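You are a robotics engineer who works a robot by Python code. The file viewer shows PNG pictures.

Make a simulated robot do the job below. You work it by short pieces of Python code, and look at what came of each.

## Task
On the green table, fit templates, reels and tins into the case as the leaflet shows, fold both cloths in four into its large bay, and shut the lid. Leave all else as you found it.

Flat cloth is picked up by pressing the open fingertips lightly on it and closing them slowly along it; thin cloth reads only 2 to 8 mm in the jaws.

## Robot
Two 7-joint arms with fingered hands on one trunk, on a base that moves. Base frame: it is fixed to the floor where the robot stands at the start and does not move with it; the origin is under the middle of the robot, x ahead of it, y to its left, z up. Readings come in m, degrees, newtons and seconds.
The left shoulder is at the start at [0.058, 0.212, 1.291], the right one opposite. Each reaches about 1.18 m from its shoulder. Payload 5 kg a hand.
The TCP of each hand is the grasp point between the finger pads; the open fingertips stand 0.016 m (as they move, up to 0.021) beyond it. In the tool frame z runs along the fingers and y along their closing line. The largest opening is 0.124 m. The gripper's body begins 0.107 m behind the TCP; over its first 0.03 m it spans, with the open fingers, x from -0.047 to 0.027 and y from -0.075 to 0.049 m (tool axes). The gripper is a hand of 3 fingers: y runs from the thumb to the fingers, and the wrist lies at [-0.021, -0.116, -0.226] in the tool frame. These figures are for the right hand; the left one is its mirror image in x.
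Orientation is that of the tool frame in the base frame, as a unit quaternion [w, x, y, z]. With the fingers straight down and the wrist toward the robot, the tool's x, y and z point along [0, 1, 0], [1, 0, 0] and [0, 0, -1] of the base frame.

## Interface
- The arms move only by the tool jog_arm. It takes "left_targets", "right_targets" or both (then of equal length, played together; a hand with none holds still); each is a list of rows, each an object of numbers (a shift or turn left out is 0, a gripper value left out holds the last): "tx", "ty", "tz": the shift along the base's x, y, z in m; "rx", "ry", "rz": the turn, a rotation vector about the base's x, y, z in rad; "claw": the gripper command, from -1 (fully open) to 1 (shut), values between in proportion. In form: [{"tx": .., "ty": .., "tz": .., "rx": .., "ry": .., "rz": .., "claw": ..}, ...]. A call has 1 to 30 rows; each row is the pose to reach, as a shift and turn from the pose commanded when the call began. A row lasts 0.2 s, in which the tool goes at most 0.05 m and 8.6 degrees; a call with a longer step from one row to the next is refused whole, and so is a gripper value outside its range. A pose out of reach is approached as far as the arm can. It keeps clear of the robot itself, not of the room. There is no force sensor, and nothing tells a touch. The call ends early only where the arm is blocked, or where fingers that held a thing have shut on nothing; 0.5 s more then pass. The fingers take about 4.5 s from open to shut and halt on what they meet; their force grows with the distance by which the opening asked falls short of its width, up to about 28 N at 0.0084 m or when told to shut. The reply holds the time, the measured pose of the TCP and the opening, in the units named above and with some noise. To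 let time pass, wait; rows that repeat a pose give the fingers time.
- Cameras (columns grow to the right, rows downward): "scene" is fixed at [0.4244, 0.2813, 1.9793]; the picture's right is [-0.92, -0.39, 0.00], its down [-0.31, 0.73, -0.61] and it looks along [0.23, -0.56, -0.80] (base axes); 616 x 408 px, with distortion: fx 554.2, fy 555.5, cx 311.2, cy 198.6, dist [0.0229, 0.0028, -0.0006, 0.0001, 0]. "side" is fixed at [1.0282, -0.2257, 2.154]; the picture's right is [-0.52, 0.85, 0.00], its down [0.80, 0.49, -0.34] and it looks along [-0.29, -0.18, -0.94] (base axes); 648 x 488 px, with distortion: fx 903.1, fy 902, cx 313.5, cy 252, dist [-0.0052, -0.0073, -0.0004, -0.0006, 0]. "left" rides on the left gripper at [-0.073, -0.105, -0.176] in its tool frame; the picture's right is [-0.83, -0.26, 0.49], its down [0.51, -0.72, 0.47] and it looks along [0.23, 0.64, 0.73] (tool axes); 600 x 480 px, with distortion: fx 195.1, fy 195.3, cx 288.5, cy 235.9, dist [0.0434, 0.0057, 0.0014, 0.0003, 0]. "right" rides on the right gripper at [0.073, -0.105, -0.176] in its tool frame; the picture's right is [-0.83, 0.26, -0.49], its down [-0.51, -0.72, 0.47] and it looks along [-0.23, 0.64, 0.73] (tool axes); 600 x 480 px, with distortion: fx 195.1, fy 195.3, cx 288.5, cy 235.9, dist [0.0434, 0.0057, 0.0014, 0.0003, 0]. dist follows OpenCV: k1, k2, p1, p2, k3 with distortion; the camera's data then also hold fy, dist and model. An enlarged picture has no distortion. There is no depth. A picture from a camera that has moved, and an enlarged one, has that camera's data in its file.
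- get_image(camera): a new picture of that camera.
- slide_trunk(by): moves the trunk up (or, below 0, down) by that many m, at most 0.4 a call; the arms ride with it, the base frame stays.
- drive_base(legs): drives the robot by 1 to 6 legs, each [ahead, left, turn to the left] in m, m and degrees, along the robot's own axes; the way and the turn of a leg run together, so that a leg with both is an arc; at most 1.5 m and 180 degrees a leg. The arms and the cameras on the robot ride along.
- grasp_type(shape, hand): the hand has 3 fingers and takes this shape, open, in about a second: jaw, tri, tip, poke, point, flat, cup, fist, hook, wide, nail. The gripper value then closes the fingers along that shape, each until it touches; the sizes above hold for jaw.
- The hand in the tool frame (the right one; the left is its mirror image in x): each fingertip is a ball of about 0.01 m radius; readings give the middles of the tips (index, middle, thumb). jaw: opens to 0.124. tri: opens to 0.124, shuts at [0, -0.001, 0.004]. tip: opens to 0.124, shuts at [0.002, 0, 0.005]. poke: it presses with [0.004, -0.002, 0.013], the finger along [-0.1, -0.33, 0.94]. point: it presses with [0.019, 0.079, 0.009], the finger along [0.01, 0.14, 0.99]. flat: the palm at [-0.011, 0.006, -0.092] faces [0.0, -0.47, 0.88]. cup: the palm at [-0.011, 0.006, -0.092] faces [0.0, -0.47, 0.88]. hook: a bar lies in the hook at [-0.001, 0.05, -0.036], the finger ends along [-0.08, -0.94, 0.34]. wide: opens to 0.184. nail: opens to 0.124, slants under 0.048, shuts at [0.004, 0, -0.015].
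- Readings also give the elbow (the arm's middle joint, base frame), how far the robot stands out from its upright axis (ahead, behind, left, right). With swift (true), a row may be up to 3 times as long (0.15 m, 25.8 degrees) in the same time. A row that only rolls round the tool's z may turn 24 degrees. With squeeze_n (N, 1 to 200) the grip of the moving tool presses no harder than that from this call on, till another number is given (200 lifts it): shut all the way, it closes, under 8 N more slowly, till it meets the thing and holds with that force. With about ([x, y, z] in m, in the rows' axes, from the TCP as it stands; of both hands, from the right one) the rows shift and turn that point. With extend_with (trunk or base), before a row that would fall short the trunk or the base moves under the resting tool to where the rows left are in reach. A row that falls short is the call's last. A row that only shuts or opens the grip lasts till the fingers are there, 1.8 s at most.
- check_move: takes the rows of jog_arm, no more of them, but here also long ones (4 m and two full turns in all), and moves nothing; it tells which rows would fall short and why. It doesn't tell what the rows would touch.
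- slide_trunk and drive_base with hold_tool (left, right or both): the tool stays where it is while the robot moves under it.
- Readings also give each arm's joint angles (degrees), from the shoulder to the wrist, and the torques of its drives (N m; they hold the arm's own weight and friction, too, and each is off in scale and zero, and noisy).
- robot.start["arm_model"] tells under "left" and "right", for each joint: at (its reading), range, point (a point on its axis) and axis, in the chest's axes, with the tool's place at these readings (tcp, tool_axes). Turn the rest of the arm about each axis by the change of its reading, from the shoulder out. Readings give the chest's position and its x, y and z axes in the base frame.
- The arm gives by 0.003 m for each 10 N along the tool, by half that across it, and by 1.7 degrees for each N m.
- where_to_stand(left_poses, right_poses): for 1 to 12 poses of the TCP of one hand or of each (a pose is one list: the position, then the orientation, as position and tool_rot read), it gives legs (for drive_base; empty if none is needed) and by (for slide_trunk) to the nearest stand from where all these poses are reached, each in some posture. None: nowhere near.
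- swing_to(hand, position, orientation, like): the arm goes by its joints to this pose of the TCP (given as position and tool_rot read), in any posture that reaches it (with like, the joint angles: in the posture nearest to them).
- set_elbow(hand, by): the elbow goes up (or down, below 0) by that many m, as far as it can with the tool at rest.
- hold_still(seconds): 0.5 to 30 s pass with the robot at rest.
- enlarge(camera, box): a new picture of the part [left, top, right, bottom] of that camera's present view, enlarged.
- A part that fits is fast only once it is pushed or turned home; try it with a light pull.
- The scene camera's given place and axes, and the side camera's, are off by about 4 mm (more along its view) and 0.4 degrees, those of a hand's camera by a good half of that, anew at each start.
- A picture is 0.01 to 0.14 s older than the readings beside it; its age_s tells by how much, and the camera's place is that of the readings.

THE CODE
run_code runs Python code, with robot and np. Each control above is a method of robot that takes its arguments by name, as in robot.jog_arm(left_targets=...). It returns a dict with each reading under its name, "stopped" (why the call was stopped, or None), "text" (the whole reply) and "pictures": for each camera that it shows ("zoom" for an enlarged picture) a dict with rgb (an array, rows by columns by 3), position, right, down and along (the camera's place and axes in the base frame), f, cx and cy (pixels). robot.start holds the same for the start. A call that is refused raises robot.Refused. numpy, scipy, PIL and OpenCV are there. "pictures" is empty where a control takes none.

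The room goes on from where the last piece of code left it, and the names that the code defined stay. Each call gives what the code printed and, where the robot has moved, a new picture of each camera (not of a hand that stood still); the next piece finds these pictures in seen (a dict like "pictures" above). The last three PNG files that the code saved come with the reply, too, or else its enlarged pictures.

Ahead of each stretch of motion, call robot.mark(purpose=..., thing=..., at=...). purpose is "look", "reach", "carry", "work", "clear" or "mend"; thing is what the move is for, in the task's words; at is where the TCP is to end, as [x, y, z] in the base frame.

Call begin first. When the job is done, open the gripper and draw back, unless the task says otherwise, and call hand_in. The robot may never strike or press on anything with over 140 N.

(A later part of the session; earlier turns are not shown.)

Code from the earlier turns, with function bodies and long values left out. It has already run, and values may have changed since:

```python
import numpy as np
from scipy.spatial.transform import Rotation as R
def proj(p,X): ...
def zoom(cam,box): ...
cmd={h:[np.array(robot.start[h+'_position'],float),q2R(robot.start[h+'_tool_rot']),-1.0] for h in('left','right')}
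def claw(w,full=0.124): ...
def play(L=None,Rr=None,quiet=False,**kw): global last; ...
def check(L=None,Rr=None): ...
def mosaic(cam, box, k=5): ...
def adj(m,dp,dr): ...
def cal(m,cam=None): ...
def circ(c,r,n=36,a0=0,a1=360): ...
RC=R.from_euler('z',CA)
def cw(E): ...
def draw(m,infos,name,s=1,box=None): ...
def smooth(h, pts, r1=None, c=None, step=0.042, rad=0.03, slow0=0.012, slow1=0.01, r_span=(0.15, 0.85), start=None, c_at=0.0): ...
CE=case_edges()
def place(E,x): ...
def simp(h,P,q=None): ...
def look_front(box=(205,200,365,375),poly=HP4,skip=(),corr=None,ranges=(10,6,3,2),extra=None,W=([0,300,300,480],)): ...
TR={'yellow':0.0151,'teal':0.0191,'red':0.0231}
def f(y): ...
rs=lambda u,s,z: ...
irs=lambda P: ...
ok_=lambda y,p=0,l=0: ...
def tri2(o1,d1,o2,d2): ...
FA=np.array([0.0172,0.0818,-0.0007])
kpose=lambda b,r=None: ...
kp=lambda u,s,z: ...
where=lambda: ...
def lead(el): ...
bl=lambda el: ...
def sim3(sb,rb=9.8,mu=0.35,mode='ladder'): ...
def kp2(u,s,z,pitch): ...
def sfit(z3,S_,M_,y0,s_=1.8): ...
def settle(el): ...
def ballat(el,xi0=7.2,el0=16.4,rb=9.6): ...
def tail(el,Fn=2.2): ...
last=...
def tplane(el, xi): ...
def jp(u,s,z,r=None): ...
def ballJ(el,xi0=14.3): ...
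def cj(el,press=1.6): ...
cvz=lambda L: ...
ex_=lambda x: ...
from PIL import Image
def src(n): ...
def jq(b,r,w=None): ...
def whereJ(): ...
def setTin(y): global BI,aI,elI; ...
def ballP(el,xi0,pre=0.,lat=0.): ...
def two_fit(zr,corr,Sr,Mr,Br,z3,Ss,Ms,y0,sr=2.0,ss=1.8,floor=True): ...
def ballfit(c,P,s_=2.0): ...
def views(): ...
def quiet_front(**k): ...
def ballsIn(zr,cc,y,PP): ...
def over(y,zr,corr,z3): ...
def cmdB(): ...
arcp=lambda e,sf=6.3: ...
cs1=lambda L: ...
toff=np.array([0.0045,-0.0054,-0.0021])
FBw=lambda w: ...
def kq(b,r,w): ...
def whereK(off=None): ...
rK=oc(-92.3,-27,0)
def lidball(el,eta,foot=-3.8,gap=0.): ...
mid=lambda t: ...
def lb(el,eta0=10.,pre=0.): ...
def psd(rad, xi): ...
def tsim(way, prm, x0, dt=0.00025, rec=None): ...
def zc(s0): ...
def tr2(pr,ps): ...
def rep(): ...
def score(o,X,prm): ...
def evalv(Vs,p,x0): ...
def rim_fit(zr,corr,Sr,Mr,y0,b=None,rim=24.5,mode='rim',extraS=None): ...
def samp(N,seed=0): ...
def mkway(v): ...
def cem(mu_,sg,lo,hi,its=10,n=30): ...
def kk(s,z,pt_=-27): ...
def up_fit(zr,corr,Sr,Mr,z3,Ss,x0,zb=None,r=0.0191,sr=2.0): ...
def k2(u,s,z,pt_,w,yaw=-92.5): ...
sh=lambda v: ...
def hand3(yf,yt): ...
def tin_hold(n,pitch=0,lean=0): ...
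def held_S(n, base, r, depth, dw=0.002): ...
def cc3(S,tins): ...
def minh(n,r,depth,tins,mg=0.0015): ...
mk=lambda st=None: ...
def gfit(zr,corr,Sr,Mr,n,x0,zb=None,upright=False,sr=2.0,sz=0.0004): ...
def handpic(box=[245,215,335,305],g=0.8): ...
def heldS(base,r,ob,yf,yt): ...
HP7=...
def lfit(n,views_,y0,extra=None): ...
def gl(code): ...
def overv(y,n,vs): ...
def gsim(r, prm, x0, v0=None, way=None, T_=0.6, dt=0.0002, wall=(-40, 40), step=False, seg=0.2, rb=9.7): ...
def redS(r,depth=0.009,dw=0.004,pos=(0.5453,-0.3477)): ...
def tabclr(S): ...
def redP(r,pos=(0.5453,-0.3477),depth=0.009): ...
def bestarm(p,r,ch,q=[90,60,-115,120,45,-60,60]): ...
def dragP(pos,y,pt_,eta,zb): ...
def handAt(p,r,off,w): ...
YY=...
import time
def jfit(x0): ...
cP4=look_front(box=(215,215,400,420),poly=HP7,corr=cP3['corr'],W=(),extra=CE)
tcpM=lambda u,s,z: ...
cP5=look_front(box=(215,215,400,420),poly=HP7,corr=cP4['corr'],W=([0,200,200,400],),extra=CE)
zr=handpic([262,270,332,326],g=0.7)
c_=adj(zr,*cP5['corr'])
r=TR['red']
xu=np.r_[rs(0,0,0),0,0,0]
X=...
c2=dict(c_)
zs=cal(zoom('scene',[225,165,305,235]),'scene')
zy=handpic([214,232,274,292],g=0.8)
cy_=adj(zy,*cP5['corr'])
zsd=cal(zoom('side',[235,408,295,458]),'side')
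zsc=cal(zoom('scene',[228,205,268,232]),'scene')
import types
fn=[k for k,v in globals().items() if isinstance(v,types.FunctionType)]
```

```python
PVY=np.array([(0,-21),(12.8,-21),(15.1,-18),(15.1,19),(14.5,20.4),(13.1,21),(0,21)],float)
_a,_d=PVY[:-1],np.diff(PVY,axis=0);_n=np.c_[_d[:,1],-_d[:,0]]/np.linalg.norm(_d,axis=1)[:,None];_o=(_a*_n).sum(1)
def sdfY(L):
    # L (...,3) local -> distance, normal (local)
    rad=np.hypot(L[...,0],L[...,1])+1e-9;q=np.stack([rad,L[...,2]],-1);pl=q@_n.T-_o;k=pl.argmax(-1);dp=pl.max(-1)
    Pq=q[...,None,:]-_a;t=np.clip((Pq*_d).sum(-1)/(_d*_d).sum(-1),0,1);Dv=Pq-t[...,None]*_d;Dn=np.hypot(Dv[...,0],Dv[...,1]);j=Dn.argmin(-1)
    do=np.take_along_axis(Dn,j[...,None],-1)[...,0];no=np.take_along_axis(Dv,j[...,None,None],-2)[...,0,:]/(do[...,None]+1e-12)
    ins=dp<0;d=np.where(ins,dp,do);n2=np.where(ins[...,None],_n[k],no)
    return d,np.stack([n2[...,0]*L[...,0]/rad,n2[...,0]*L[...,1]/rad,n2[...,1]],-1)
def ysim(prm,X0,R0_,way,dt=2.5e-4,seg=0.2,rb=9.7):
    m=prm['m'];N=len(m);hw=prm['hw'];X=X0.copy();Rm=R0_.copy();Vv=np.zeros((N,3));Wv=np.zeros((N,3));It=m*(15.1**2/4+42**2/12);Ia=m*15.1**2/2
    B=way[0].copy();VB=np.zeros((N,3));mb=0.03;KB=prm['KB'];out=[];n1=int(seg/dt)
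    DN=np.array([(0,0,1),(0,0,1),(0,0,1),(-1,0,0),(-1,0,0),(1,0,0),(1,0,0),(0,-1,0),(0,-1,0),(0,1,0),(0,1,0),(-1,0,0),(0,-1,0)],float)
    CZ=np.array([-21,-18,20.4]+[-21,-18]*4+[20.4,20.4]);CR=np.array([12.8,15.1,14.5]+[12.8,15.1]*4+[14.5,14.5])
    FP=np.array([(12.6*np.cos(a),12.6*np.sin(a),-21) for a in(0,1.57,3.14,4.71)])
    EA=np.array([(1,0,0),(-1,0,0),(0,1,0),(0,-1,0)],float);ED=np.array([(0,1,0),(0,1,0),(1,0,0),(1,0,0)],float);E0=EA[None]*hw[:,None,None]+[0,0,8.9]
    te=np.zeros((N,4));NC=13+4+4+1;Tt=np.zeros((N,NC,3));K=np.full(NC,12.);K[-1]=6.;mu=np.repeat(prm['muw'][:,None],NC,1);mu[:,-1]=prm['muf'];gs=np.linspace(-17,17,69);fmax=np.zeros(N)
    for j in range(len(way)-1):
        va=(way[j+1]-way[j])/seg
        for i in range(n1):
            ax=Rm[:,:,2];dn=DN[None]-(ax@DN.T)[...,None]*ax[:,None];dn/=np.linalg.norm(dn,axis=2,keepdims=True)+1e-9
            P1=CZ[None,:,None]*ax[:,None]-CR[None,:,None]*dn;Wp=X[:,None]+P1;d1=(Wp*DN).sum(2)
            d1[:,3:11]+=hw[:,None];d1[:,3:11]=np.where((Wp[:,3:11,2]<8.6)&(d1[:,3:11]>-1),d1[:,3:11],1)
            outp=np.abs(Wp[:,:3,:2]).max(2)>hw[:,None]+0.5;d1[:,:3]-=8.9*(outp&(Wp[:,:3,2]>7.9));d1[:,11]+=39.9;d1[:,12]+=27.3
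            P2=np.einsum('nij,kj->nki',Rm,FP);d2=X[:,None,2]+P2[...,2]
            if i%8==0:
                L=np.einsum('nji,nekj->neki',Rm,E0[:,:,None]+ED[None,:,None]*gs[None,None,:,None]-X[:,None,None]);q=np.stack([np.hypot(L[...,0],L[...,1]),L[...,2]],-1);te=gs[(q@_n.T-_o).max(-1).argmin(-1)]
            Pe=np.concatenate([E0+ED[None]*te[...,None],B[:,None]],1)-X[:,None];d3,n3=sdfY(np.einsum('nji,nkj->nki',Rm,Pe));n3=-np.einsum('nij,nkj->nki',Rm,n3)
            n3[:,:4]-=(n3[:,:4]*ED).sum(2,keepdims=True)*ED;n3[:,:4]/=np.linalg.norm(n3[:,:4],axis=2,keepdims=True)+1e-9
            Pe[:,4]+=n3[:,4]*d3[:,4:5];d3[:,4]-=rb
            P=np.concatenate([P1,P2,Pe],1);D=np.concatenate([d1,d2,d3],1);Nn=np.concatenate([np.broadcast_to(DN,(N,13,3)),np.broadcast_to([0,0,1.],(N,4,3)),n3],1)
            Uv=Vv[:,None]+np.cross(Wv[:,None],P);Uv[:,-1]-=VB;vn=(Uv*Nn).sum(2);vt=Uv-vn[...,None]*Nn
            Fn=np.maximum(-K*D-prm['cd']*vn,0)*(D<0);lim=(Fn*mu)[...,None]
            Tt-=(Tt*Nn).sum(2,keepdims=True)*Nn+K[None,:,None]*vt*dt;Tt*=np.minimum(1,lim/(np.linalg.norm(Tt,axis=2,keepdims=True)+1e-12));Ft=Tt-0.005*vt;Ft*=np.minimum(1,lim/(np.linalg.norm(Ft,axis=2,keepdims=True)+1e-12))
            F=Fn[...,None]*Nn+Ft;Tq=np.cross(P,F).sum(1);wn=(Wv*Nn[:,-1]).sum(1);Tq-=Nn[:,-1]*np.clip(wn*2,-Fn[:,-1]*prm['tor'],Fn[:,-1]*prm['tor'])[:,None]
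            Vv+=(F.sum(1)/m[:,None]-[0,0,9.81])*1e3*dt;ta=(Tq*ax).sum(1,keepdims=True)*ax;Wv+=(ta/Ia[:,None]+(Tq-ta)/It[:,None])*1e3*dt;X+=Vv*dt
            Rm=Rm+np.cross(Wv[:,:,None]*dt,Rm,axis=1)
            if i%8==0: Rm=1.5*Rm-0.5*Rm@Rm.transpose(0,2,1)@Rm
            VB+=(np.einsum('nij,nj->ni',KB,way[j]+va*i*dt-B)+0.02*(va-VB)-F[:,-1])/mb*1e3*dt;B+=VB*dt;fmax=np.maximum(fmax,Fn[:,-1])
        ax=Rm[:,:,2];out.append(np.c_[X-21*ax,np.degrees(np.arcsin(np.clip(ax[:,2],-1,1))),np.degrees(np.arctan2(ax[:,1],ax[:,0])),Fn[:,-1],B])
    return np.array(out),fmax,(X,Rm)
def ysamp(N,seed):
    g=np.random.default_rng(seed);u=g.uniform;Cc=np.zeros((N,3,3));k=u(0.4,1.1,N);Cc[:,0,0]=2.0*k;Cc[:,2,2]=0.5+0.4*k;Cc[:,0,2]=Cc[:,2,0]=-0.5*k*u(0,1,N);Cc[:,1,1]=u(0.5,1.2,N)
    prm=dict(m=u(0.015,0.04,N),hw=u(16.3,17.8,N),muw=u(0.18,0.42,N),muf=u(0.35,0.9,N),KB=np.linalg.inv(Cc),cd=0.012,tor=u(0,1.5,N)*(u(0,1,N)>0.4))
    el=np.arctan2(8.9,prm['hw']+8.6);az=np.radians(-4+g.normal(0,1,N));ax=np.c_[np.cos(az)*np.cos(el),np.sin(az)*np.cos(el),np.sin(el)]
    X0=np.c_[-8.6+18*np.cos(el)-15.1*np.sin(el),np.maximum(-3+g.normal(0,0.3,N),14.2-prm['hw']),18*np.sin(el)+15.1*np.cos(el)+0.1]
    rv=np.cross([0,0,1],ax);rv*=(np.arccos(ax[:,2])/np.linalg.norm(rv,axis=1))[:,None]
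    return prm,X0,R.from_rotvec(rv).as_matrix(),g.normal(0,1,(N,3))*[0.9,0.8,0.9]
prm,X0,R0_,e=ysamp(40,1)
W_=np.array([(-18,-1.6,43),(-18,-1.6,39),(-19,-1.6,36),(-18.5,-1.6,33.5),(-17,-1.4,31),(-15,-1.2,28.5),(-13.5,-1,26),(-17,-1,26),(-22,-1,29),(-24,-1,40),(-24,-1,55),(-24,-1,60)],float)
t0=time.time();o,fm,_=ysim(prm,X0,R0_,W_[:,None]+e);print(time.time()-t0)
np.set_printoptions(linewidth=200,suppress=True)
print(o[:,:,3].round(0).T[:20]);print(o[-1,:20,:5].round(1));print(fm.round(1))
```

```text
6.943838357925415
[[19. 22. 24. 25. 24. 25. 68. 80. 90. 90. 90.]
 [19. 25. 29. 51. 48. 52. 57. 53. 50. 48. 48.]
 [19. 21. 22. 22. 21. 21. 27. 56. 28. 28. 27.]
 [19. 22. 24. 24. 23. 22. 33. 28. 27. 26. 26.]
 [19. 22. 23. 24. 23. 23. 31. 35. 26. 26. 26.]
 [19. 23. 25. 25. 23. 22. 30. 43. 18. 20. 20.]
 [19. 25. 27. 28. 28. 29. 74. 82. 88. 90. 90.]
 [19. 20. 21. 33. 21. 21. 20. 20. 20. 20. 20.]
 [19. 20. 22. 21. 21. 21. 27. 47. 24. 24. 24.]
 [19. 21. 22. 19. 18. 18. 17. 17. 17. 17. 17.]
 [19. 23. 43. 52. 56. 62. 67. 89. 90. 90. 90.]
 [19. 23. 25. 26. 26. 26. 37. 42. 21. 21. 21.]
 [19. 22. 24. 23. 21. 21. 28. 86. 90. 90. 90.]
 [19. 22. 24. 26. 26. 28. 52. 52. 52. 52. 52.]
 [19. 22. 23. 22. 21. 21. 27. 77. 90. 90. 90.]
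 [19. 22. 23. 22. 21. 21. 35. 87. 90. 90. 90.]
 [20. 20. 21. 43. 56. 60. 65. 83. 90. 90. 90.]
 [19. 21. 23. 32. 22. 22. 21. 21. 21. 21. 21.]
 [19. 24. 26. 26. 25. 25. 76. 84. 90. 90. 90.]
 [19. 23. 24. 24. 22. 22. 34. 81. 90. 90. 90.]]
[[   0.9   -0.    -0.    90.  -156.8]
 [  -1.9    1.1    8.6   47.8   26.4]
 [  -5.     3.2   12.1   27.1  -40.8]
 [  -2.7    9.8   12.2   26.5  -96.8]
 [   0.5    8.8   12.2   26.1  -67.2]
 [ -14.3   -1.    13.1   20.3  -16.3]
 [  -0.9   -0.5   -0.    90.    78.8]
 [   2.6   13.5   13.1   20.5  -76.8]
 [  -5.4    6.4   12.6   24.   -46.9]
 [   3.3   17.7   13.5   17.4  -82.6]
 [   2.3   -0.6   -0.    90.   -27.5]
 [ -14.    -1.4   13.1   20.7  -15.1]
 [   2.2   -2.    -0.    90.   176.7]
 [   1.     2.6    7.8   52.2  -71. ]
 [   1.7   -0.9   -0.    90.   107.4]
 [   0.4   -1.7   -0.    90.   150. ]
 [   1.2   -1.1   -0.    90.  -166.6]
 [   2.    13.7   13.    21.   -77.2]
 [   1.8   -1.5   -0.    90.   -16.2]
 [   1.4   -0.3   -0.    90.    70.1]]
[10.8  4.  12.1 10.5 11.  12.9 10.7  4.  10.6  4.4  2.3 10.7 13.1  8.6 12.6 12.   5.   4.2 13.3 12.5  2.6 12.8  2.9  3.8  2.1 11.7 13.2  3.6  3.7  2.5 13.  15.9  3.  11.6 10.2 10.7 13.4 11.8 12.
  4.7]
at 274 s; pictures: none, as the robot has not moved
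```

```python
import os;print(os.cpu_count())
def arcB(eta0,pre,el1,n,sy=-4.3,Q=np.array([-17.0,8.9]),el0=19.5,slide=0.5):
    out=[]
    for el in np.linspace(el0,el1,n):
        e_=np.radians(el);eta=eta0+4.8-9.7*np.radians(el-el0)-slide*(min(8.9/np.cos(e_),24)-9.4);L=51.7-pre
        b=Q+L*np.array([np.cos(e_),np.sin(e_)])+eta*np.array([-np.sin(e_),np.cos(e_)]);out.append((b[0],sy*(1-0.4*(el-el0)/(el1-el0)),b[1]))
    return out
def summ(o,fm):
    f=o[-1];up=(f[:,3]>88)&(f[:,2]<1.5);rim=(f[:,3]>58)&~up&(f[:,2]<9)
    print('upright %.2f leaning on rim %.2f lying %.2f other %.2f'%(up.mean(),rim.mean(),(f[:,3]<40).mean(),((~up)&(~rim)&(f[:,3]>=40)).mean()),'fmax',np.percentile(fm,[50,95]).round(1))
prm,X0,R0_,e=ysamp(60,1)
for eta0,pre in((7,4),(7,7),(10,5)):
    A_=arcB(eta0,pre,72,6);s0=arcB(eta0,-2.5,72,6)[0]
    W_=np.array([s0]+A_+[np.array(A_[-1])+[0,0,10],np.array(A_[-1])+[0,0,20],np.array(A_[-1])+[0,0,20]],float);print(W_[:,[0,2]].round(1).tolist())
    o,fm,_=ysim(prm,X0,R0_,W_[:,None]+e);summ(o,fm);print(o[:,:8,3].round(0).T);print(o[-1,:8,:5].round(1))
```

```text
2
[[30.2, 38.1], [24.0, 35.9], [19.5, 41.0], [14.7, 45.3], [9.8, 48.5], [5.7, 50.8], [1.9, 52.9], [1.9, 62.9], [1.9, 72.9], [1.9, 72.9]]
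upright 0.00 leaning on rim 0.00 lying 1.00 other 0.00 fmax [4.9 8.1]
[[20. 32. 44. 55. 62. 68. 32. 25. 19.]
 [20. 32. 45. 56. 63. 69. 10. 20. 19.]
 [21. 34. 46. 58. 65. 72. 61. -1. -1.]
 [18. 28. 40. 50. 58. 65. 38. 18. 18.]
 [19. 30. 43. 55. 62. 68. 18. 25. 19.]
 [18. 30. 42. 53. 59. 65. 38. 19. 18.]
 [18. 29. 42. 55. 64. 71. 41. -1. -1.]
 [19. 31. 43. 55. 61. 67. 22. 26. 19.]]
[[-17.5   2.4  13.3  18.7   0.5]
 [-16.7   1.5  13.3  19.    2.1]
 [ -1.9   0.2  24.4  -1.3  -0.7]
 [-17.7  -0.5  13.4  18.   -0.3]
 [-17.3  -0.2  13.3  18.7  -0.6]
 [-17.6  -1.8  13.4  18.5  -0.8]
 [ -2.2  -1.3  24.5  -1.5  -1.9]
 [-17.6   1.1  13.3  18.7  -0.3]]
[[30.2, 38.1], [21.2, 34.9], [16.9, 39.5], [12.4, 43.3], [7.9, 46.2], [4.3, 48.2], [1.0, 50.1], [1.0, 60.1], [1.0, 70.1], [1.0, 70.1]]
upright 0.00 leaning on rim 0.00 lying 1.00 other 0.00 fmax [ 8.3 12.2]
[[21. 33. 45. 55. 61. 66. 66.  5. 19.]
 [21. 33. 44. 55. 61. 66. 48. 25. 19.]
 [23. 34. 46. 55. 62. 68. 75.  3. 20.]
 [18. 27. 39. 49. 56. 62. 68. 18. 18.]
 [19. 31. 43. 55. 61. 67. 57. 19. 18.]
 [19. 30. 40. 50. 58. 63. 67. 12. 19.]
 [18. 28. 39. 51. 61. 68. 70. -2. -1.]
 [20. 31. 42. 53. 61. 66. 62. -1. -1.]]
[[-17.6   0.2  13.3  18.6   1.1]
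 [-17.3  -1.3  13.3  18.6  -0.2]
 [-15.9   1.1  13.2  19.8  -9.4]
 [-17.9   0.5  13.4  17.9  -0.6]
 [-17.9   1.   13.4  18.3  -0.3]
 [-17.5  -0.8  13.4  18.5  -0.1]
 [ -2.6  16.2  24.4  -1.1  -4.7]
 [ -1.9   1.3  24.5  -1.5   0.1]]
[[29.2, 40.9], [22.1, 38.4], [17.2, 43.1], [12.0, 46.9], [6.9, 49.7], [2.6, 51.4], [-1.2, 52.9], [-1.2, 62.9], [-1.2, 72.9], [-1.2, 72.9]]
upright 0.00 leaning on rim 0.00 lying 1.00 other 0.00 fmax [6.1 9.2]
[[21. 33. 46. 58. 65. 71. 47.  8. 18.]
 [24. 36. 49. 60. 66. 72. 27. 26. 19.]
 [23. 37. 52. 60. 66. 71. 69. 12. 19.]
 [18. 29. 41. 53. 61. 68. 53. 24. 18.]
 [20. 31. 44. 57. 66. 72. 37. -2. -2.]
 [20. 31. 43. 54. 62. 69. 57. -1. -2.]
 [19. 29. 42. 56. 64. 71. 54.  1.  0.]
 [20. 32. 44. 56. 66. 71. 41. -2. -2.]]
[[-17.9  -2.5  13.4  18.4  -0. ]
 [-17.3  -1.5  13.3  18.6   0.4]
 [-16.6   2.9  13.2  19.4  -4.7]
 [-17.8  -0.6  13.4  17.9  -0.5]
 [ -3.7  -1.5  24.6  -1.6   1. ]
 [ -4.    0.9  24.6  -1.6   1.2]
 [ -2.4 -10.9  24.    0.    3.8]
 [ -3.3  -1.9  24.5  -1.6   1.2]]
at 274 s; pictures: none, as the robot has not moved
```

```python
def g2(prm,x0,way,dt=2.5e-4,seg=0.2,rb=9.7,r=15.1,wall=(-36.5,39.9)):
    muw,hw,m=prm['muw'],prm['hw'],prm['m'];N=len(m);X=x0.copy();Vv=np.zeros((N,3));I=m*(r*r/4+42**2/12)
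    VX=np.array([(-(r-2.3),0),(r-2.3,0),(-r,3),(r,3),(-(r-0.6),41.4),(r-0.6,41.4)]);Tt=np.zeros((9,N));keep=np.zeros((6,N),int);kf=np.zeros((2,N),int);out=[];cd=prm.get('cd',0.012)
    FN=np.array([(1,0),(0,-1),(0.7936,-0.6084),(0,1)]);n1=int(seg/dt);K=np.full((9,1),12.);K[8]=6.0;KB=prm['KB'];kxx,kxz,kzz=KB[:,0,0],KB[:,0,2],KB[:,2,2]
    bx,bz=way[0,:,0].copy(),way[0,:,1].copy();vx=np.zeros(N);vz=np.zeros(N);fmax=np.zeros(N);e_=VX[:,:1];x_=VX[:,1:]-21;mu=np.repeat(muw[None],9,0);mu[8]=prm['muf'];qz0=np.full(N,8.9)
    for j in range(len(way)-1):
        vb=(way[j+1]-way[j])/seg
        for i in range(n1):
            c_,s_=np.cos(X[:,2]),np.sin(X[:,2]);px=e_*c_+x_*s_;pz=-e_*s_+x_*c_;wx=X[:,0]+px;wz=X[:,1]+pz
            dt_,ds_=wz-8.9,hw-np.abs(wx);ins=(dt_<0)&(ds_<0);keep=np.where(ins,np.where(keep>0,keep,np.where(dt_>ds_,1,2)),0)
            d=np.where(keep==1,dt_,np.where(keep==2,ds_,wz));nx=np.where(keep==2,-np.sign(wx),0.)
            for w_,sg_ in((wall[0],1),(wall[1],-1)): k=(wx-w_)*sg_<0;d=np.where(k,(wx-w_)*sg_,d);nx=np.where(k,sg_,nx)
            nz=1-np.abs(nx)
            qx=np.array([-hw,hw,bx])-X[:,0];qz=np.array([qz0,qz0,bz])-X[:,1];et=qx*c_-qz*s_;xi=qx*s_+qz*c_+21;rad=np.abs(et)
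            DF=np.array([rad[:2]-r,-xi[:2],(rad[:2]-r+2.3)*0.7936-xi[:2]*0.6084,xi[:2]-42]);mxx=DF.max(0);ins=mxx<0;am=DF.argmax(0)+1;fi=np.maximum(kf-1,0);cur=np.take_along_axis(DF,fi[None],0)[0]
            kf=np.where(ins,np.where((kf>0)&(cur>mxx-0.15),kf,am),0);fi=np.maximum(kf-1,0);dd=np.where(ins,np.take_along_axis(DF,fi[None],0)[0],1.);nr=FN[fi,0];nq=FN[fi,1]
            a1=rad[2]-np.minimum(rad[2],r-2);a2=xi[2]-np.clip(xi[2],2,40);dn=np.hypot(a1,a2)+1e-9;db=dn-2
            nr=np.vstack([nr,a1/dn]);nq=np.vstack([nq,a2/dn]);ne=nr*np.sign(et);mx=-(ne*c_+nq*s_);mz=-(-ne*s_+nq*c_);qx[2]+=mx[2]*db;qz[2]+=mz[2]*db
            PX=np.vstack([px,qx]);PZ=np.vstack([pz,qz]);D=np.vstack([d,dd,db-rb]);NX=np.vstack([nx,mx]);NZ=np.vstack([nz,mz])
            ux=Vv[:,0]+Vv[:,2]*PZ;uz=Vv[:,1]-Vv[:,2]*PX;ux[8]-=vx;uz[8]-=vz;vn=ux*NX+uz*NZ;vt=ux*NZ-uz*NX
            Fn=np.maximum(-K*D-cd*vn,0)*(D<0);lim=Fn*mu
            Tt=np.clip(Tt-K*vt*dt,-lim,lim);Ft=np.clip(Tt-0.005*vt,-lim,lim);Fx=Fn*NX+Ft*NZ;Fz=Fn*NZ-Ft*NX
            Vv[:,0]+=Fx.sum(0)/m*1e3*dt;Vv[:,1]+=(Fz.sum(0)/m-9.81)*1e3*dt;Vv[:,2]+=(PZ*Fx-PX*Fz).sum(0)/I*1e3*dt;X=X+Vv*dt
            ex=way[j,:,0]+vb[:,0]*i*dt-bx;ez=way[j,:,1]+vb[:,1]*i*dt-bz
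            vx+=(kxx*ex+kxz*ez+0.02*(vb[:,0]-vx)-Fx[8])/0.03*1e3*dt;vz+=(kxz*ex+kzz*ez+0.02*(vb[:,1]-vz)-Fz[8])/0.03*1e3*dt;bx+=vx*dt;bz+=vz*dt;fmax=np.maximum(fmax,Fn[8])
        out.append(np.c_[X[:,0]-21*np.sin(X[:,2]),X[:,1]-21*np.cos(X[:,2]),90-np.degrees(X[:,2]),Fn[8],bx,bz])
    return np.array(out),fmax
def s2(N,seed):
    prm,X0,R0_,e=ysamp(N,seed);g=np.random.default_rng(seed+999);prm['muf']=np.maximum(g.uniform(0.3,0.8,N),prm['muw']);prm['muw']=np.minimum(prm['muw'],0.36)
    return prm,np.c_[X0[:,0],X0[:,2],np.arccos(R0_[:,2,2])],e[:,[0,2]]
def sc2(o,fm):
    f=o[-1];up=(np.abs(f[:,2]-90)<2)&(f[:,1]<1.5);rim=(f[:,2]>58)&(f[:,2]<88)&(f[:,1]<9);same=(f[:,2]>15)&(f[:,2]<40);top=(np.abs(f[:,2]-90)<2)&~up
    return up*1.0+rim*0.7+top*0.1-1.0*(~up&~rim&~same&~top)-0.03*np.maximum(fm-6,0),up,rim,same
def wayV(Vs,up=(12,24,24)):
    W=Vs.reshape(len(Vs),-1,2).copy();W[...,0]=np.clip(W[...,0],-25.5,29.0);return np.concatenate([W]+[W[:,-1:]+[0,k] for k in up],1)
def ev2(Vs,N,seed):
    prm,x0,e=s2(N,seed);M=len(Vs);P={k:(np.concatenate([v]*M) if isinstance(v,np.ndarray) else v) for k,v in prm.items()};W=wayV(Vs)
    way=(W[:,None]+e[None,:,None]).reshape(M*N,-1,2).transpose(1,0,2).copy();o,fm=g2(P,np.concatenate([x0]*M),way);return [a.reshape(M,N) for a in sc2(o,fm)],o.reshape(len(o),M,N,-1),fm.reshape(M,N)
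cands=np.array([[(29,45),(22,44),(14,49),(6,53),(-1,55.5),(-4,55.5),(-9,55),(-11,52),(-6,50)],
 [(29,45),(22,44),(14,49),(6,53),(0,55.5),(-1,57),(-1,58.5),(-1,60),(-1,62)],
 [(29,41),(22,38.4),(15,44.5),(7,50),(1,52),(-3,53),(0,52),(4,51),(6,52)],
 [(29,41),(22,38.4),(15,44.5),(7,50),(1,53),(-6,55),(-9,56),(-9,58),(-9,60)],
 [(29,45),(22,43),(14,48),(5,52),(-3,54),(-8,55),(-12,55),(-8,52),(-2,50)]],float).reshape(5,-1)
t0=time.time();(sc,up,rim,same),o,fm=ev2(cands,60,3);print(time.time()-t0)
for i in range(5): print(sc[i].mean().round(2),up[i].mean(),rim[i].mean(),same[i].mean(),np.median(fm[i]).round(1));print(o[:,i,:4,2].T.round(0));print(o[:,i,:2,1].T.round(0))
```

```text
2.443632125854492
-0.15 0.0 0.0 0.9666666666666667 9.9
[[18. 33. 49. 59. 63. 70. 73. 64. 59. 18. 18.]
 [21. 38. 54. 65. 70. 77. 81. 73. 68.  2. 18.]
 [20. 35. 52. 64. 69. 77. 81. 73. 65.  6. 18.]
 [19. 33. 48. 59. 63. 70. 74. 65. 52. 19. 19.]]
[[13. 11.  9.  9.  9.  8.  8.  8.  9. 13. 13.]
 [13. 10.  8.  8.  8.  8.  8.  8.  9. 23. 13.]]
-0.0 0.0 0.0 1.0 3.1
[[18. 33. 49. 58. 60. 60. 27. 19. 19. 19. 19.]
 [21. 38. 54. 64. 66. 66. 62.  9. 18. 18. 18.]
 [20. 35. 52. 63. 65. 65. 52. 26. 18. 18. 18.]
 [19. 33. 48. 57. 59. 56. 21. 19. 19. 19. 19.]]
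[[13. 11.  9.  9.  9.  9. 12. 13. 13. 13. 13.]
 [13. 10.  8.  8.  8.  8.  8. 20. 13. 13. 13.]]
-0.02 0.0 0.0 1.0 5.9
[[18. 33. 48. 57. 63. 58. 52. 50. 20. 19. 19.]
 [21. 37. 53. 63. 70. 65. 58. 56. 11. 18. 18.]
 [18. 32. 50. 60. 68. 63. 56. 54. 10. 18. 18.]
 [18. 32. 47. 56. 63. 58. 52. 50. 21. 19. 19.]]
[[13. 11. 10. 10. 10. 10. 10. 10. 13. 13. 13.]
 [13. 10. 10.  9.  9.  9.  9. 10. 19. 13. 13.]]
-0.01 0.0 0.0 0.9666666666666667 5.0
[[18. 33. 48. 57. 68. 73. 73. 72. 21. 19. 19.]
 [21. 37. 53. 63. 75. 80. 79. 79. 16. 18. 18.]
 [18. 32. 50. 61. 73. 79. 79. 78.  8. 18. 18.]
 [18. 32. 47. 57. 68. 73. 73. 67. 20. 19. 19.]]
[[13. 11. 10. 10.  9.  9.  9. 10. 13. 13. 13.]
 [13. 10. 10.  9.  9.  9.  9.  9. 17. 13. 13.]]
-0.08 0.0 0.0 1.0 8.7
[[18. 33. 49. 61. 69. 74. 68. 58. 44. 19. 19.]
 [20. 37. 55. 67. 76. 82. 76. 66. 57. 24. 18.]
 [19. 34. 53. 66. 75. 82. 76. 65. 52. 24. 18.]
 [19. 33. 48. 61. 68. 75. 69. 58. 35. 19. 19.]]
[[13. 11.  9.  9.  9.  9.  8.  8.  9. 13. 13.]
 [13. 10.  8.  8.  8.  8.  8.  8.  8. 12. 13.]]
at 274 s; pictures: none, as the robot has not moved
```

```python
G=np.random.default_rng(5)
def cem2(mu_,sg,its=10,M=80,N=20,seed=0):
    mu_=np.array(mu_,float).ravel();sg=np.ones_like(mu_)*sg
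    for it in range(its):
        Z_=G.standard_normal((M,len(mu_)//2,2));Z_[:,1:]=0.75*Z_[:,1:]+0.66*Z_[:,:-1];Vs=mu_+sg*Z_.reshape(M,-1);Vs[0]=mu_
        (sc,up,rim,same),o,fm=ev2(Vs,N,seed+it);m_=sc.mean(1);i=np.argsort(-m_)[:10];mu_=Vs[i].mean(0);sg=0.6*sg+0.4*Vs[i].std(0)+0.05
        print(it,m_[0].round(2),m_[i[0]].round(2),end=' | ')
    (sc,up,rim,same),o,fm=ev2(mu_[None],300,777);print('\n',mu_.reshape(-1,2).round(1).tolist(),'score %.2f up %.2f rim %.2f same %.2f'%(sc.mean(),up.mean(),rim.mean(),same.mean()),'F',np.percentile(fm,[50,95]).round(1));return mu_,sg
t0=time.time()
mA,sA=cem2([(-17.5,43),(-19,37),(-21,33),(-19,30),(-16,28),(-13,26),(-17,26),(-22,29),(-24,36)],2.0,its=9)
print(time.time()-t0)
```

```text
0 0.67 0.92 | 1 0.95 1.0 | 2 0.99 1.0 | 3 0.98 1.0 | 4 1.0 1.0 | 5 1.0 1.0 | 6 1.0 1.0 | 7 1.0 1.0 | 8 1.0 1.0 | 
 [[-21.2, 43.3], [-23.3, 37.4], [-22.2, 33.5], [-13.2, 32.8], [-16.9, 31.3], [-16.6, 24.7], [-17.9, 20.3], [-25.0, 26.8], [-25.4, 37.0]] score 1.00 up 1.00 rim 0.00 same 0.00 F [2.6 4.2]
58.22722244262695
at 274 s; pictures: none, as the robot has not moved
```

```python
t0=time.time()
mB,sB=cem2([(28,48),(21,46),(13,51),(5,55),(-2,57),(-7,57.5),(-11,57),(-14,55),(-10,54)],2.5,its=10)
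print(time.time()-t0)
```

```text
0 -0.22 0.03 | 1 -0.11 0.03 | 2 -0.12 0.0 | 3 0.0 0.0 | 4 0.0 0.0 | 5 0.0 0.0 | 6 0.0 0.0 | 7 0.0 0.0 | 8 0.0 0.0 | 9 0.0 0.0 | 
 [[28.6, 50.0], [21.1, 50.9], [13.5, 55.6], [9.3, 60.6], [-0.0, 62.2], [-6.9, 56.0], [-11.2, 56.7], [-15.2, 56.6], [-9.9, 54.7]] score 0.00 up 0.00 rim 0.00 same 1.00 F [0.  0.2]
67.49786829948425
at 274 s; pictures: none, as the robot has not moved
```

```python
def way3(Vs,up=(12,22,22)):
    W=Vs.reshape(len(Vs),-1,3).copy();W[...,0]=np.clip(W[...,0],-25.5,29.0);return np.concatenate([W]+[W[:,-1:]+[0,0,k] for k in up],1)
def sc3(o,fm):
    f=o[-1];up=(f[:,3]>88)&(f[:,2]<1.5);rim=(f[:,3]>58)&~up&(f[:,2]<9);same=(f[:,3]>14)&(f[:,3]<=58)&(f[:,2]<15);return up*1.0+rim*0.6-1.0*(~up&~rim&~same)-0.03*np.maximum(fm-6,0),up,rim,same
def ev3(Vs,N,seed):
    prm,X0,R0_,e=ysamp(N,seed);g=np.random.default_rng(seed+999);prm['muw']=np.minimum(prm['muw'],0.36);prm['muf']=np.maximum(g.uniform(0.3,0.8,N),prm['muw'])
    M=len(Vs);P={k:(np.concatenate([v]*M) if isinstance(v,np.ndarray) else v) for k,v in prm.items()};W=way3(Vs)
    way=(W[:,None]+e[None,:,None]).reshape(M*N,-1,3).transpose(1,0,2).copy();o,fm,_=ysim(P,np.concatenate([X0]*M),np.concatenate([R0_]*M),way);return [a.reshape(M,N) for a in sc3(o,fm)],o.reshape(len(o),M,N,-1),fm.reshape(M,N),prm,e
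ws=lambda L,s=-1.8:np.array([(u,s,z) for u,z in L],float).ravel()
c3=np.array([ws(mA.reshape(-1,2)),
 ws([(-21.5,43),(-22.5,37.5),(-22,33.5),(-19,31),(-17,28),(-16.5,24),(-18,20.5),(-24.5,25),(-25.4,37)]),
 ws([(-21.5,43),(-22.5,37.5),(-22,33.5),(-19,31),(-17,28),(-16.5,24),(-18,20.5),(-24.5,25),(-25.4,37)],-2.8),
 ws([(-21.5,43),(-22.5,37.5),(-22,33.5),(-19,31),(-17,28),(-16.5,24),(-18,20.5),(-24.5,25),(-25.4,37)],-0.8),
 ws([(-20,43),(-21.5,37.5),(-22,33.5),(-21,30),(-19,27),(-17,24),(-18,21.5),(-24.5,25),(-25.4,37)])])
t0=time.time();(sc,up,rim,same),o,fm,prm,e=ev3(c3,60,3);print(time.time()-t0)
for i in range(len(c3)): print(sc[i].mean().round(2),up[i].mean().round(2),rim[i].mean().round(2),same[i].mean().round(2),np.percentile(fm[i],[50,95]).round(1))
print(o[:,1,:10,3].T.round(0));print(o[:,1,:10,4].T.round(0));print(o[:,1,:10,5].T.round(1))
```

```text
37.313209772109985
0.8 0.8 0.0 0.2 [2.5 4. ]
0.89 0.9 0.0 0.1 [2.8 8.8]
0.87 0.88 0.0 0.12 [2.7 8.7]
0.85 0.83 0.05 0.12 [2.8 9. ]
0.73 0.73 0.0 0.27 [2.4 5.1]
[[19. 21. 40. 52. 61. 71. 90. 90. 90. 90. 90.]
 [19. 33. 39. 45. 54. 66. 87. 90. 90. 90. 90.]
 [19. 33. 41. 49. 59. 70. 90. 90. 90. 90. 90.]
 [19. 21. 20. 20. 66. 75. 90. 90. 90. 90. 90.]
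 [19. 36. 46. 50. 58. 69. 88. 90. 90. 90. 90.]
 [19. 22. 20. 27. 60. 72. 85. 86. 90. 90. 90.]
 [19. 19. 21. 36. 46. 57. 57. 57. 57. 57. 57.]
 [20. 40. 41. 40. 48. 66. 66. 89. 90. 90. 90.]
 [19. 32. 42. 53. 62. 72. 90. 90. 90. 90. 90.]
 [19. 20. 32. 46. 57. 67. 90. 90. 90. 90. 90.]]
[[  -3.   -2.   -5.   -7.  -10.   -9.    8.  -49.   -0.   31.   87.]
 [  -4.  -10.  -25.  -38.  -44.  -42.  146.   74.   74.   74.   74.]
 [  -4.   -6.  -19.  -33.  -38.  -37.   96.  153.  115.   79.   35.]
 [  -4.   -3.    0.    0.   -3.   -2.  159.   79.  120.  158. -164.]
 [  -5.   -7.  -20.  -31.  -36.  -37. -156.  -97. -131. -164.  164.]
 [  -4.   -2.   -4.   -7.  -43.  -43.  147.  138.  -52.  -94. -130.]
 [  -4.   -4.   -6.  -14.  -20.  -24.  -27.  -27.  -27.  -27.  -27.]
 [  -4.    0.   14.   44.   51.   38.   44.  -46.  -80.   11.   58.]
 [  -4.   -5.   -6.   -9.  -12.  -15.  103.  131.  157. -178. -154.]
 [  -5.   -5.  -10.  -14.  -18.  -21.  -46.  -75.  -39.    2.   45.]]
[[0.  3.6 0.8 0.8 2.4 2.  0.  0.  0.  0.  0. ]
 [0.  0.3 0.3 0.7 1.9 1.5 0.  0.  0.  0.  0. ]
 [0.  0.4 0.4 0.5 1.3 1.  0.  0.  0.  0.  0. ]
 [0.  2.1 4.6 7.2 1.3 1.2 0.  0.  0.  0.  0. ]
 [0.4 0.3 0.3 1.3 2.9 2.6 0.  0.  0.  0.  0. ]
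 [0.  3.6 6.5 6.8 2.1 1.8 0.  0.  0.  0.  0. ]
 [0.  1.6 3.5 1.1 1.6 0.9 0.  0.  0.  0.  0. ]
 [1.4 0.5 0.7 2.5 3.9 3.4 0.  0.  0.  0.  0. ]
 [0.  0.5 0.4 0.9 1.7 1.5 0.  0.  0.  0.  0. ]
 [0.  1.7 0.3 0.5 1.6 1.5 0.  0.  0.  0.  0. ]]
at 274 s; pictures: none, as the robot has not moved
```

```python
def cem3(mu_,sg,its,M=36,N=24,seed=0):
    for it in range(its):
        Z_=G.standard_normal((M//2,len(mu_)//3,3));Z_[:,1:]=0.7*Z_[:,1:]+0.7*Z_[:,:-1];Z_[:,:,1]=Z_[:,:1,1]*0.6+Z_[:,:,1]*0.6;Z_=np.concatenate([Z_,-Z_]);Vs=mu_+sg*Z_.reshape(M,-1);Vs[0]=mu_
        (sc,up,rim,same),o,fm,_,_=ev3(Vs,N,seed+it);m_=sc.mean(1)-0.01*np.abs(np.diff(Vs.reshape(M,-1,3),2,axis=1)).mean((1,2));i=np.argsort(-m_)[:9];mu_=Vs[i].mean(0);sg=0.75*sg+0.25*Vs[i].std(0)+0.02
        print(it,m_[0].round(2),m_[i].round(2),m_.mean().round(2))
    print(mu_.reshape(-1,3).round(1).tolist());return mu_,sg
t0=time.time()
m3,s3=cem3(c3[1],np.tile([1.5,0.9,1.5],9),2,seed=20);print(time.time()-t0)
```

```text
0 0.93 [0.97 0.97 0.97 0.97 0.97 0.96 0.94 0.93 0.93] 0.82
1 0.96 [0.98 0.98 0.97 0.96 0.96 0.96 0.96 0.95 0.95] 0.88
[[-21.9, -1.4, 42.4], [-22.8, -1.3, 37.2], [-21.5, -1.5, 33.9], [-17.7, -1.4, 31.9], [-16.1, -1.0, 28.8], [-16.0, -1.4, 24.1], [-17.6, -1.8, 20.3], [-23.1, -1.8, 24.5], [-24.3, -1.8, 36.4]]
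218.7590606212616
at 274 s; pictures: none, as the robot has not moved
```

```python
t0=time.time()
m3,s3=cem3(m3,s3,2,seed=30);print(time.time()-t0)
```

```text
0 0.98 [0.98 0.98 0.98 0.98 0.98 0.97 0.97 0.97 0.96] 0.86
1 0.98 [0.98 0.98 0.98 0.98 0.98 0.98 0.97 0.97 0.97] 0.95
[[-22.4, -0.7, 42.6], [-23.2, -0.7, 37.7], [-21.1, -1.1, 35.3], [-16.8, -0.9, 33.0], [-15.1, -0.5, 29.1], [-15.5, -1.0, 24.7], [-18.2, -1.2, 20.2], [-24.0, -1.1, 24.6], [-25.2, -1.7, 36.8]]
222.62561559677124
at 274 s; pictures: none, as the robot has not moved
```

```python
t0=time.time()
m3,s3=cem3(m3,s3,1,seed=40)
(sc,up,rim,same),o,fm,prm,e=ev3(np.array([m3,c3[1]]),250,99);print(time.time()-t0)
for i in range(2): print(sc[i].mean().round(2),up[i].mean().round(2),rim[i].mean().round(2),same[i].mean().round(2),np.percentile(fm[i],[50,95]).round(1))
bad=~up[0];print(np.c_[e[bad],prm['hw'][bad],prm['muw'][bad],o[-1,0][bad][:,:5]].round(1))
```

```text
0 0.98 [0.98 0.98 0.98 0.98 0.98 0.98 0.98 0.98 0.98] 0.96
[[-22.4, -1.0, 42.5], [-23.0, -1.1, 37.7], [-20.9, -1.3, 35.4], [-16.9, -1.1, 33.2], [-14.9, -0.6, 29.7], [-15.5, -0.9, 24.8], [-18.5, -1.2, 20.4], [-23.9, -1.2, 24.7], [-24.8, -1.8, 35.9]]
164.8670048713684
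1.0 1.0 0.0 0.0 [3. 5.]
0.93 0.94 0.02 0.04 [3.  9.7]
[]
at 274 s; pictures: none, as the robot has not moved
```

```python
p0,r0,_=cmd['right'];pm_=np.array(last['right_position']);derr=pm_-p0;off=cP5['toff'];dR=cP5['tool'][1]*r0.inv()
wT=0.09;rT=ok_(-4,9);TB=np.array([-0.0025,-wT/2-0.011,0.003])
ys=lambda u,s,z:rs(u,110.7+s,z)
tcpT=lambda b,r=None:RC.apply(ys(*b))-(dR*(rT if r is None else r)).apply(TB)-off-derr
for b in[(-23,-1,62)]+[tuple(x) for x in m3.reshape(-1,3)]:
    S=handAt(tcpT(b)+derr,dR*rT,off,wT);m,k=cc3(S,['teal','red']);P=irs(S[:,:3])-[0,110.7,0];print(np.round(b,1),round(m*1e3,1),k,'ip',P[4].round(1),'index',P[10].round(1),'tab',round(tabclr(S)*1e3,1) if False else '')
H_=tcpT((-23,-1,64));mid_=tcpT((-12,-22,92))
rowsR=smooth('right',[p0+[0.004,0.01,0.014],mid_,tcpT((-21,-1,84)),H_],r1=rT,c=claw(wT),step=0.0085,slow0=0.007,slow1=0.005,r_span=(0.1,0.8))
print(len(rowsR))
for i,(p,r_,c) in enumerate(rowsR):
    o_=[]
    for lag in(-0.2,0.4):
        w=np.clip(0.0276*(0.2*(i+1)-lag),0,wT);S=handAt(p+derr,dR*r_,off,w);m,k=cc3(S,['teal','red']);o_.append((round(m*1e3,1),k))
    print(i,round(w,3),o_)
check(None,rowsR+[[tcpT((-18,-1,20)),rT,claw(wT)]]);print(simp('right',rowsR) if False else '')
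```

```text
[-23  -1  62] 3.8 r_blue ip [-21.9   0.1  87.1] index [87.7 -1.4 43.1] tab 
[-22.4  -1.   42.5] 2.7 r_blue ip [-21.3   0.1  67.6] index [88.3 -1.4 23.6] tab 
[-23.   -1.1  37.7] 2.2 r_blue ip [-21.8   0.1  62.9] index [87.7 -1.5 18.8] tab 
[-20.9  -1.3  35.4] 4.2 r_blue ip [-19.8  -0.2  60.6] index [89.7 -1.7 16.5] tab 
[-16.9  -1.1  33.2] 8.2 r_blue ip [-15.8   0.1  58.4] index [93.8 -1.5 14.3] tab 
[-14.9  -0.6  29.7] 10.1 r_blue ip [-13.8   0.5  54.8] index [95.7 -1.  10.8] tab 
[-15.5  -0.9  24.8] 9.5 r_blue ip [-14.4   0.2  49.9] index [95.2 -1.4  5.9] tab 
[-18.5  -1.2  20.4] 6.5 r_blue ip [-17.4  -0.   45.5] index [92.1 -1.6  1.5] tab 
[-23.9  -1.2  24.7] 1.2 r_blue ip [-22.8  -0.   49.8] index [86.8 -1.6  5.8] tab 
[-24.8  -1.8  35.9] 0.4 r_blue ip [-23.7  -0.6  61.1] index [85.8 -2.2 17. ] tab 
14
0 0.0 [(np.float64(19.4), 'r_green'), (np.float64(22.0), 'r_green')]
1 0.0 [(np.float64(22.9), 'far'), (np.float64(29.0), 'far')]
2 0.006 [(np.float64(18.0), 'far'), (np.float64(23.2), 'far')]
3 0.011 [(np.float64(14.0), 'far'), (np.float64(17.4), 'far')]
4 0.017 [(np.float64(12.1), 'far'), (np.float64(13.0), 'far')]
5 0.022 [(np.float64(10.6), 'far'), (np.float64(11.0), 'far')]
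6 0.028 [(np.float64(12.0), 'far'), (np.float64(9.6), 'far')]
7 0.033 [(np.float64(16.0), 'far'), (np.float64(10.9), 'far')]
8 0.039 [(np.float64(20.4), 'far'), (np.float64(13.9), 'far')]
9 0.044 [(np.float64(21.9), 'far'), (np.float64(14.7), 'far')]
10 0.05 [(np.float64(20.6), 'far'), (np.float64(13.0), 'far')]
11 0.055 [(np.float64(20.7), 'r_blue'), (np.float64(12.6), 'far')]
12 0.061 [(np.float64(13.2), 'r_blue'), (np.float64(14.3), 'far')]
13 0.066 [(np.float64(7.6), 'r_blue'), (np.float64(14.8), 'r_blue')]
every row is in reach
right fingertips at the last pose, as now bent (base frame): [[0.931, -0.378, 0.817], [0.926, -0.401, 0.818], [0.916, -0.385, 0.821]]
at 274 s; pictures: scene, side
```

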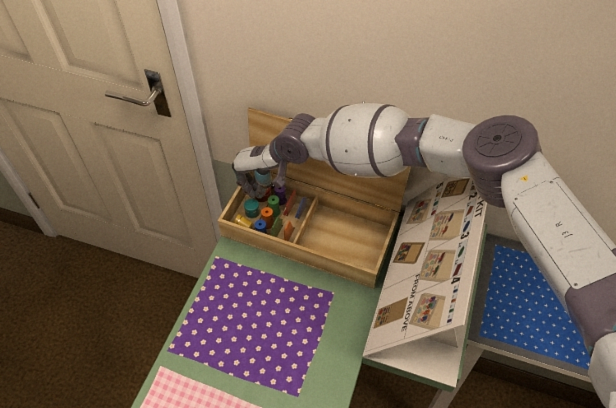

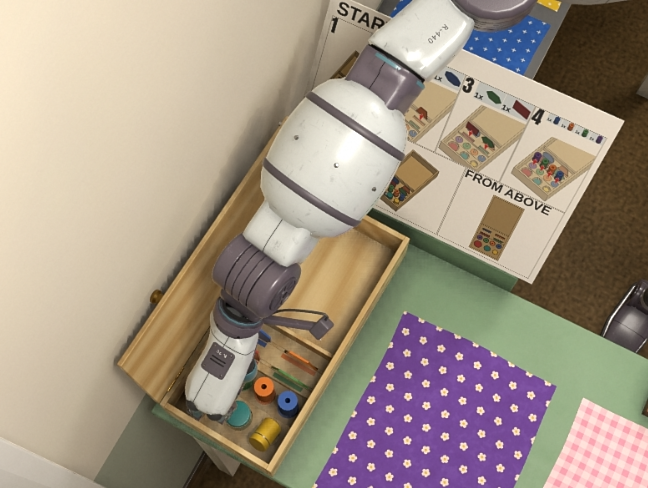

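```python
H_=tcpT((-21,-1,63))
rowsR=smooth('right',[p0+[0.004,0.01,0.014],mid_,tcpT((-20,-1,84)),H_],r1=rT,c=claw(wT),step=0.0075,slow0=0.007,slow1=0.005,r_span=(0.1,0.8))
robot.mark(purpose='mend',thing='yellow tin',at=[float(x) for x in H_])
res=play(None,rowsR)
print(last['right_fingertips'],last['right_opening'])
zoom('right',[245,215,335,305])
zr=handpic([215,260,375,400]);zs=cal(zoom('scene',[195,165,295,240]),'scene')
Image.fromarray(zs['rgb']).resize((1232,816),Image.BICUBIC).save('a.png')
```

```text
right pos [ 0.9205 -0.3867  0.8659] err [ 0.0004 -0.0013 -0.002 ] rot err [-0.2 -0.3 -0.1] open 0.0934 elbow [0.437, -0.3259, 1.277] q [86.1, 48.8, -104.0, 44.2, 103.2, -38.2, -3.7]
t 277.6 stopped None
[[0.0076, 0.0547, 0.0045], [-0.0147, 0.0551, 0.0041], [-0.0001, -0.0554, 0.0045]] 0.0934
at 278 s; pictures: scene, right, side, b.png, a.png
```

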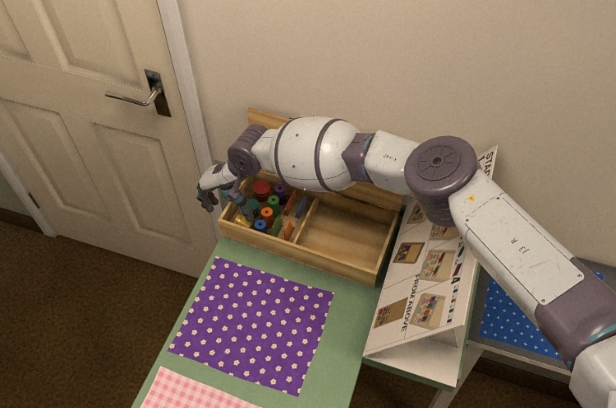

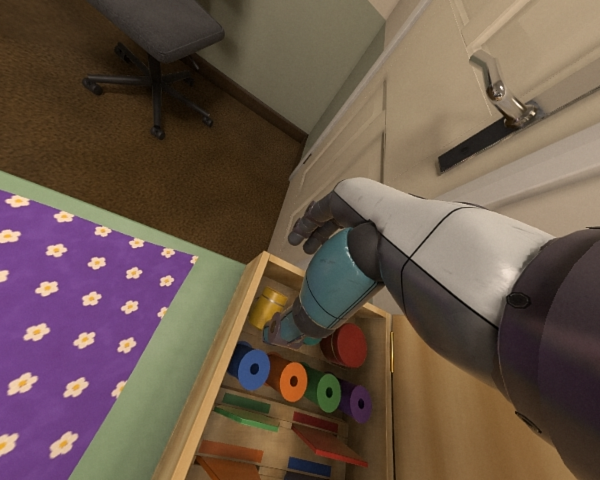

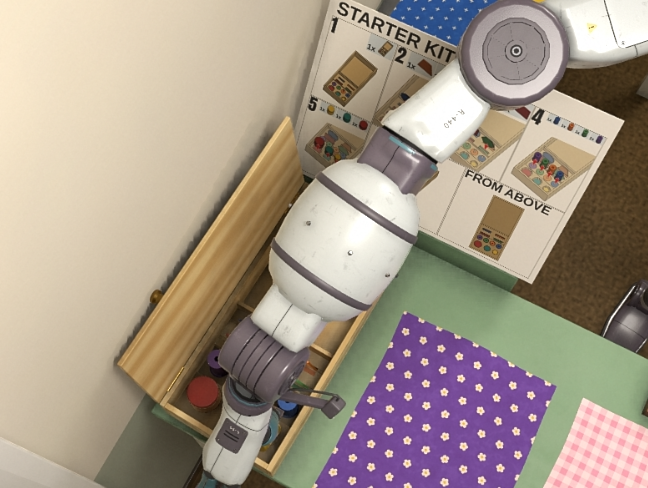

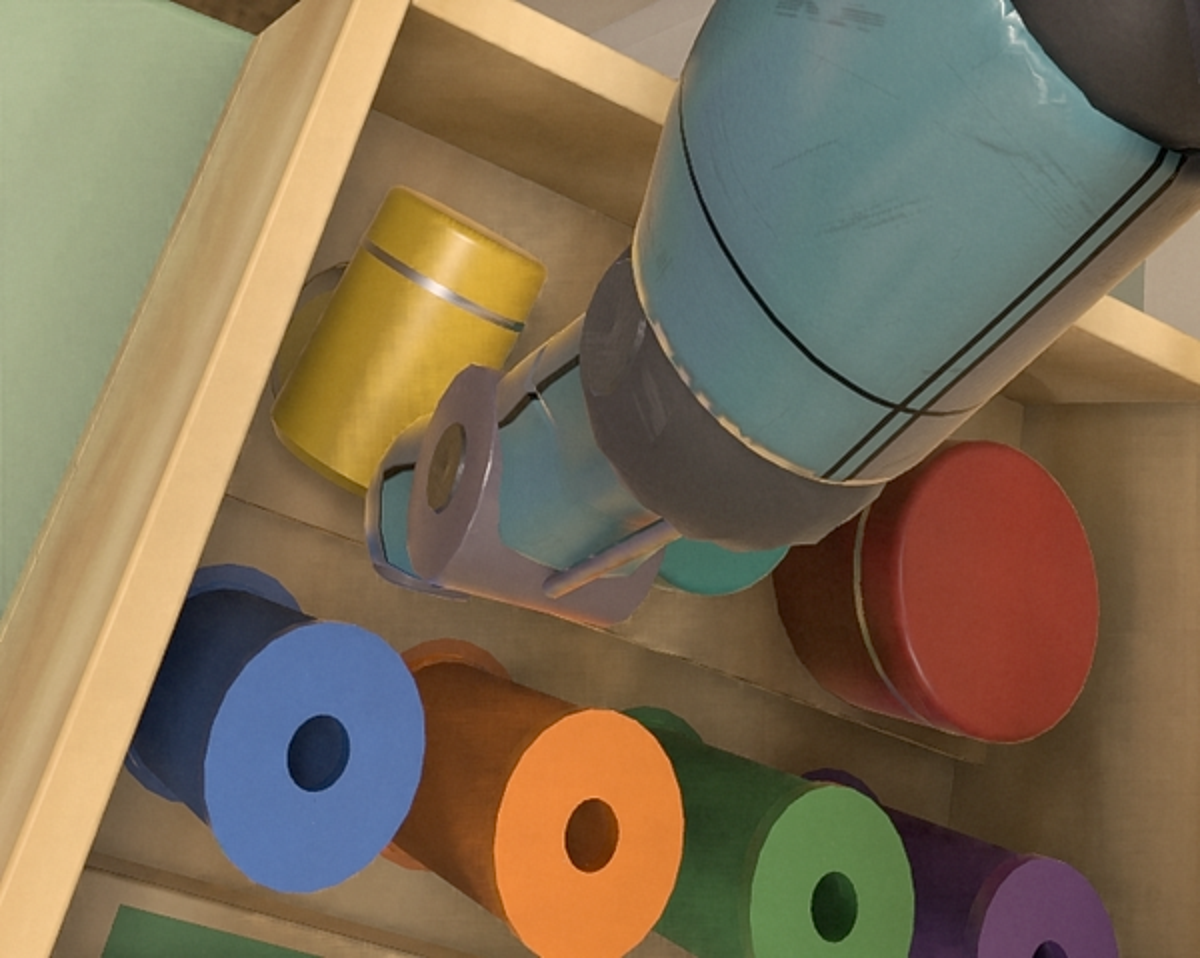

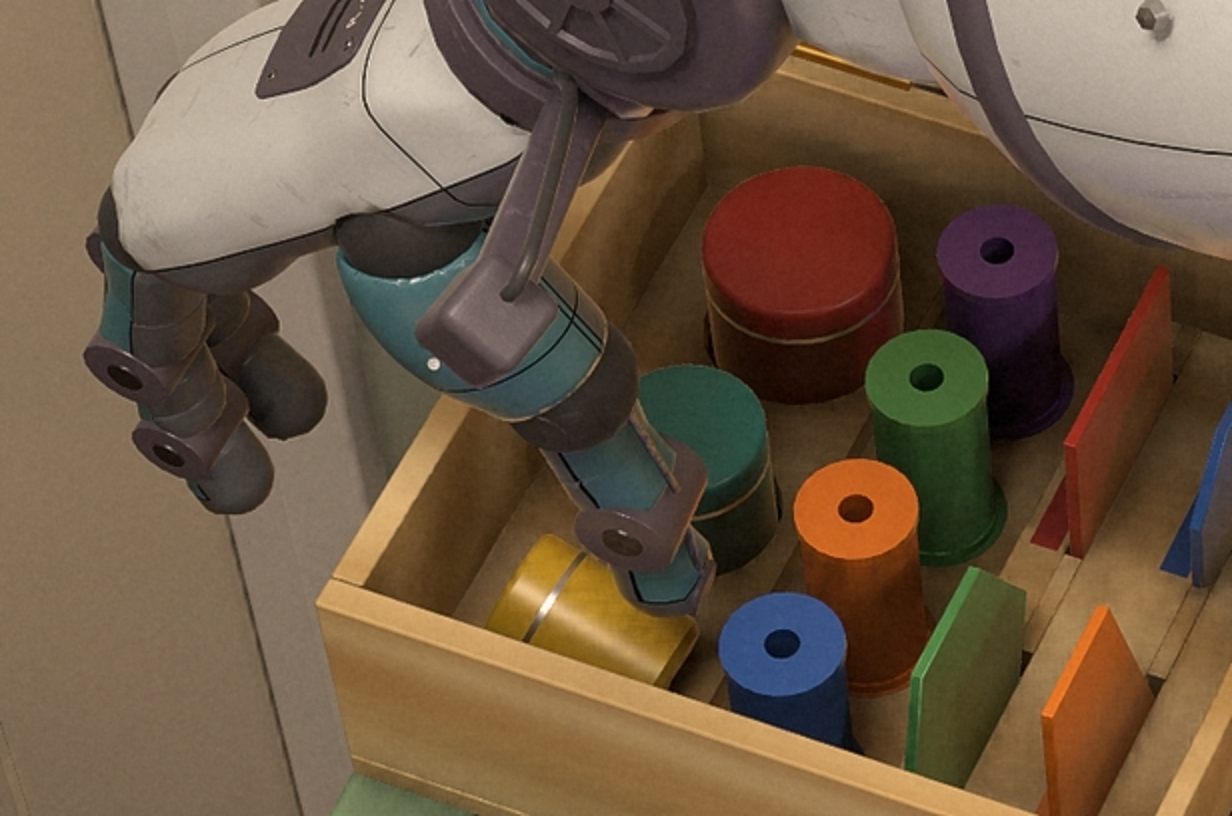

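```python
m_=zoom('right',[230,290,320,370])
HP8=np.array([proj_ for proj_ in HP7])
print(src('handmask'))
mm=mosaic('right',(200,235,400,470),6);Image.fromarray(mm['rgb']).save('c.png');print(mm['rgb'].shape,mm['f'],mm['cx'],mm['cy'])
zt=handpic([250,295,320,355],g=0.7);zs2=cal(zoom('scene',[222,192,272,226]),'scene')
Image.fromarray((255*(zs2['rgb']/255.)**0.7).astype(np.uint8)).resize((1232,816),Image.BICUBIC).save('a.png');print(zs2['rgb'].shape,zt['rgb'].shape)
```

```text
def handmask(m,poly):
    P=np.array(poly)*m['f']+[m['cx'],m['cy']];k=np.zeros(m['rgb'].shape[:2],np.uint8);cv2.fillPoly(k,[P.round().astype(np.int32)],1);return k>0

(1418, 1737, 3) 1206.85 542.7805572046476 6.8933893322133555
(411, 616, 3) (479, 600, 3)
at 278 s; pictures: c.png, b.png, a.png
```

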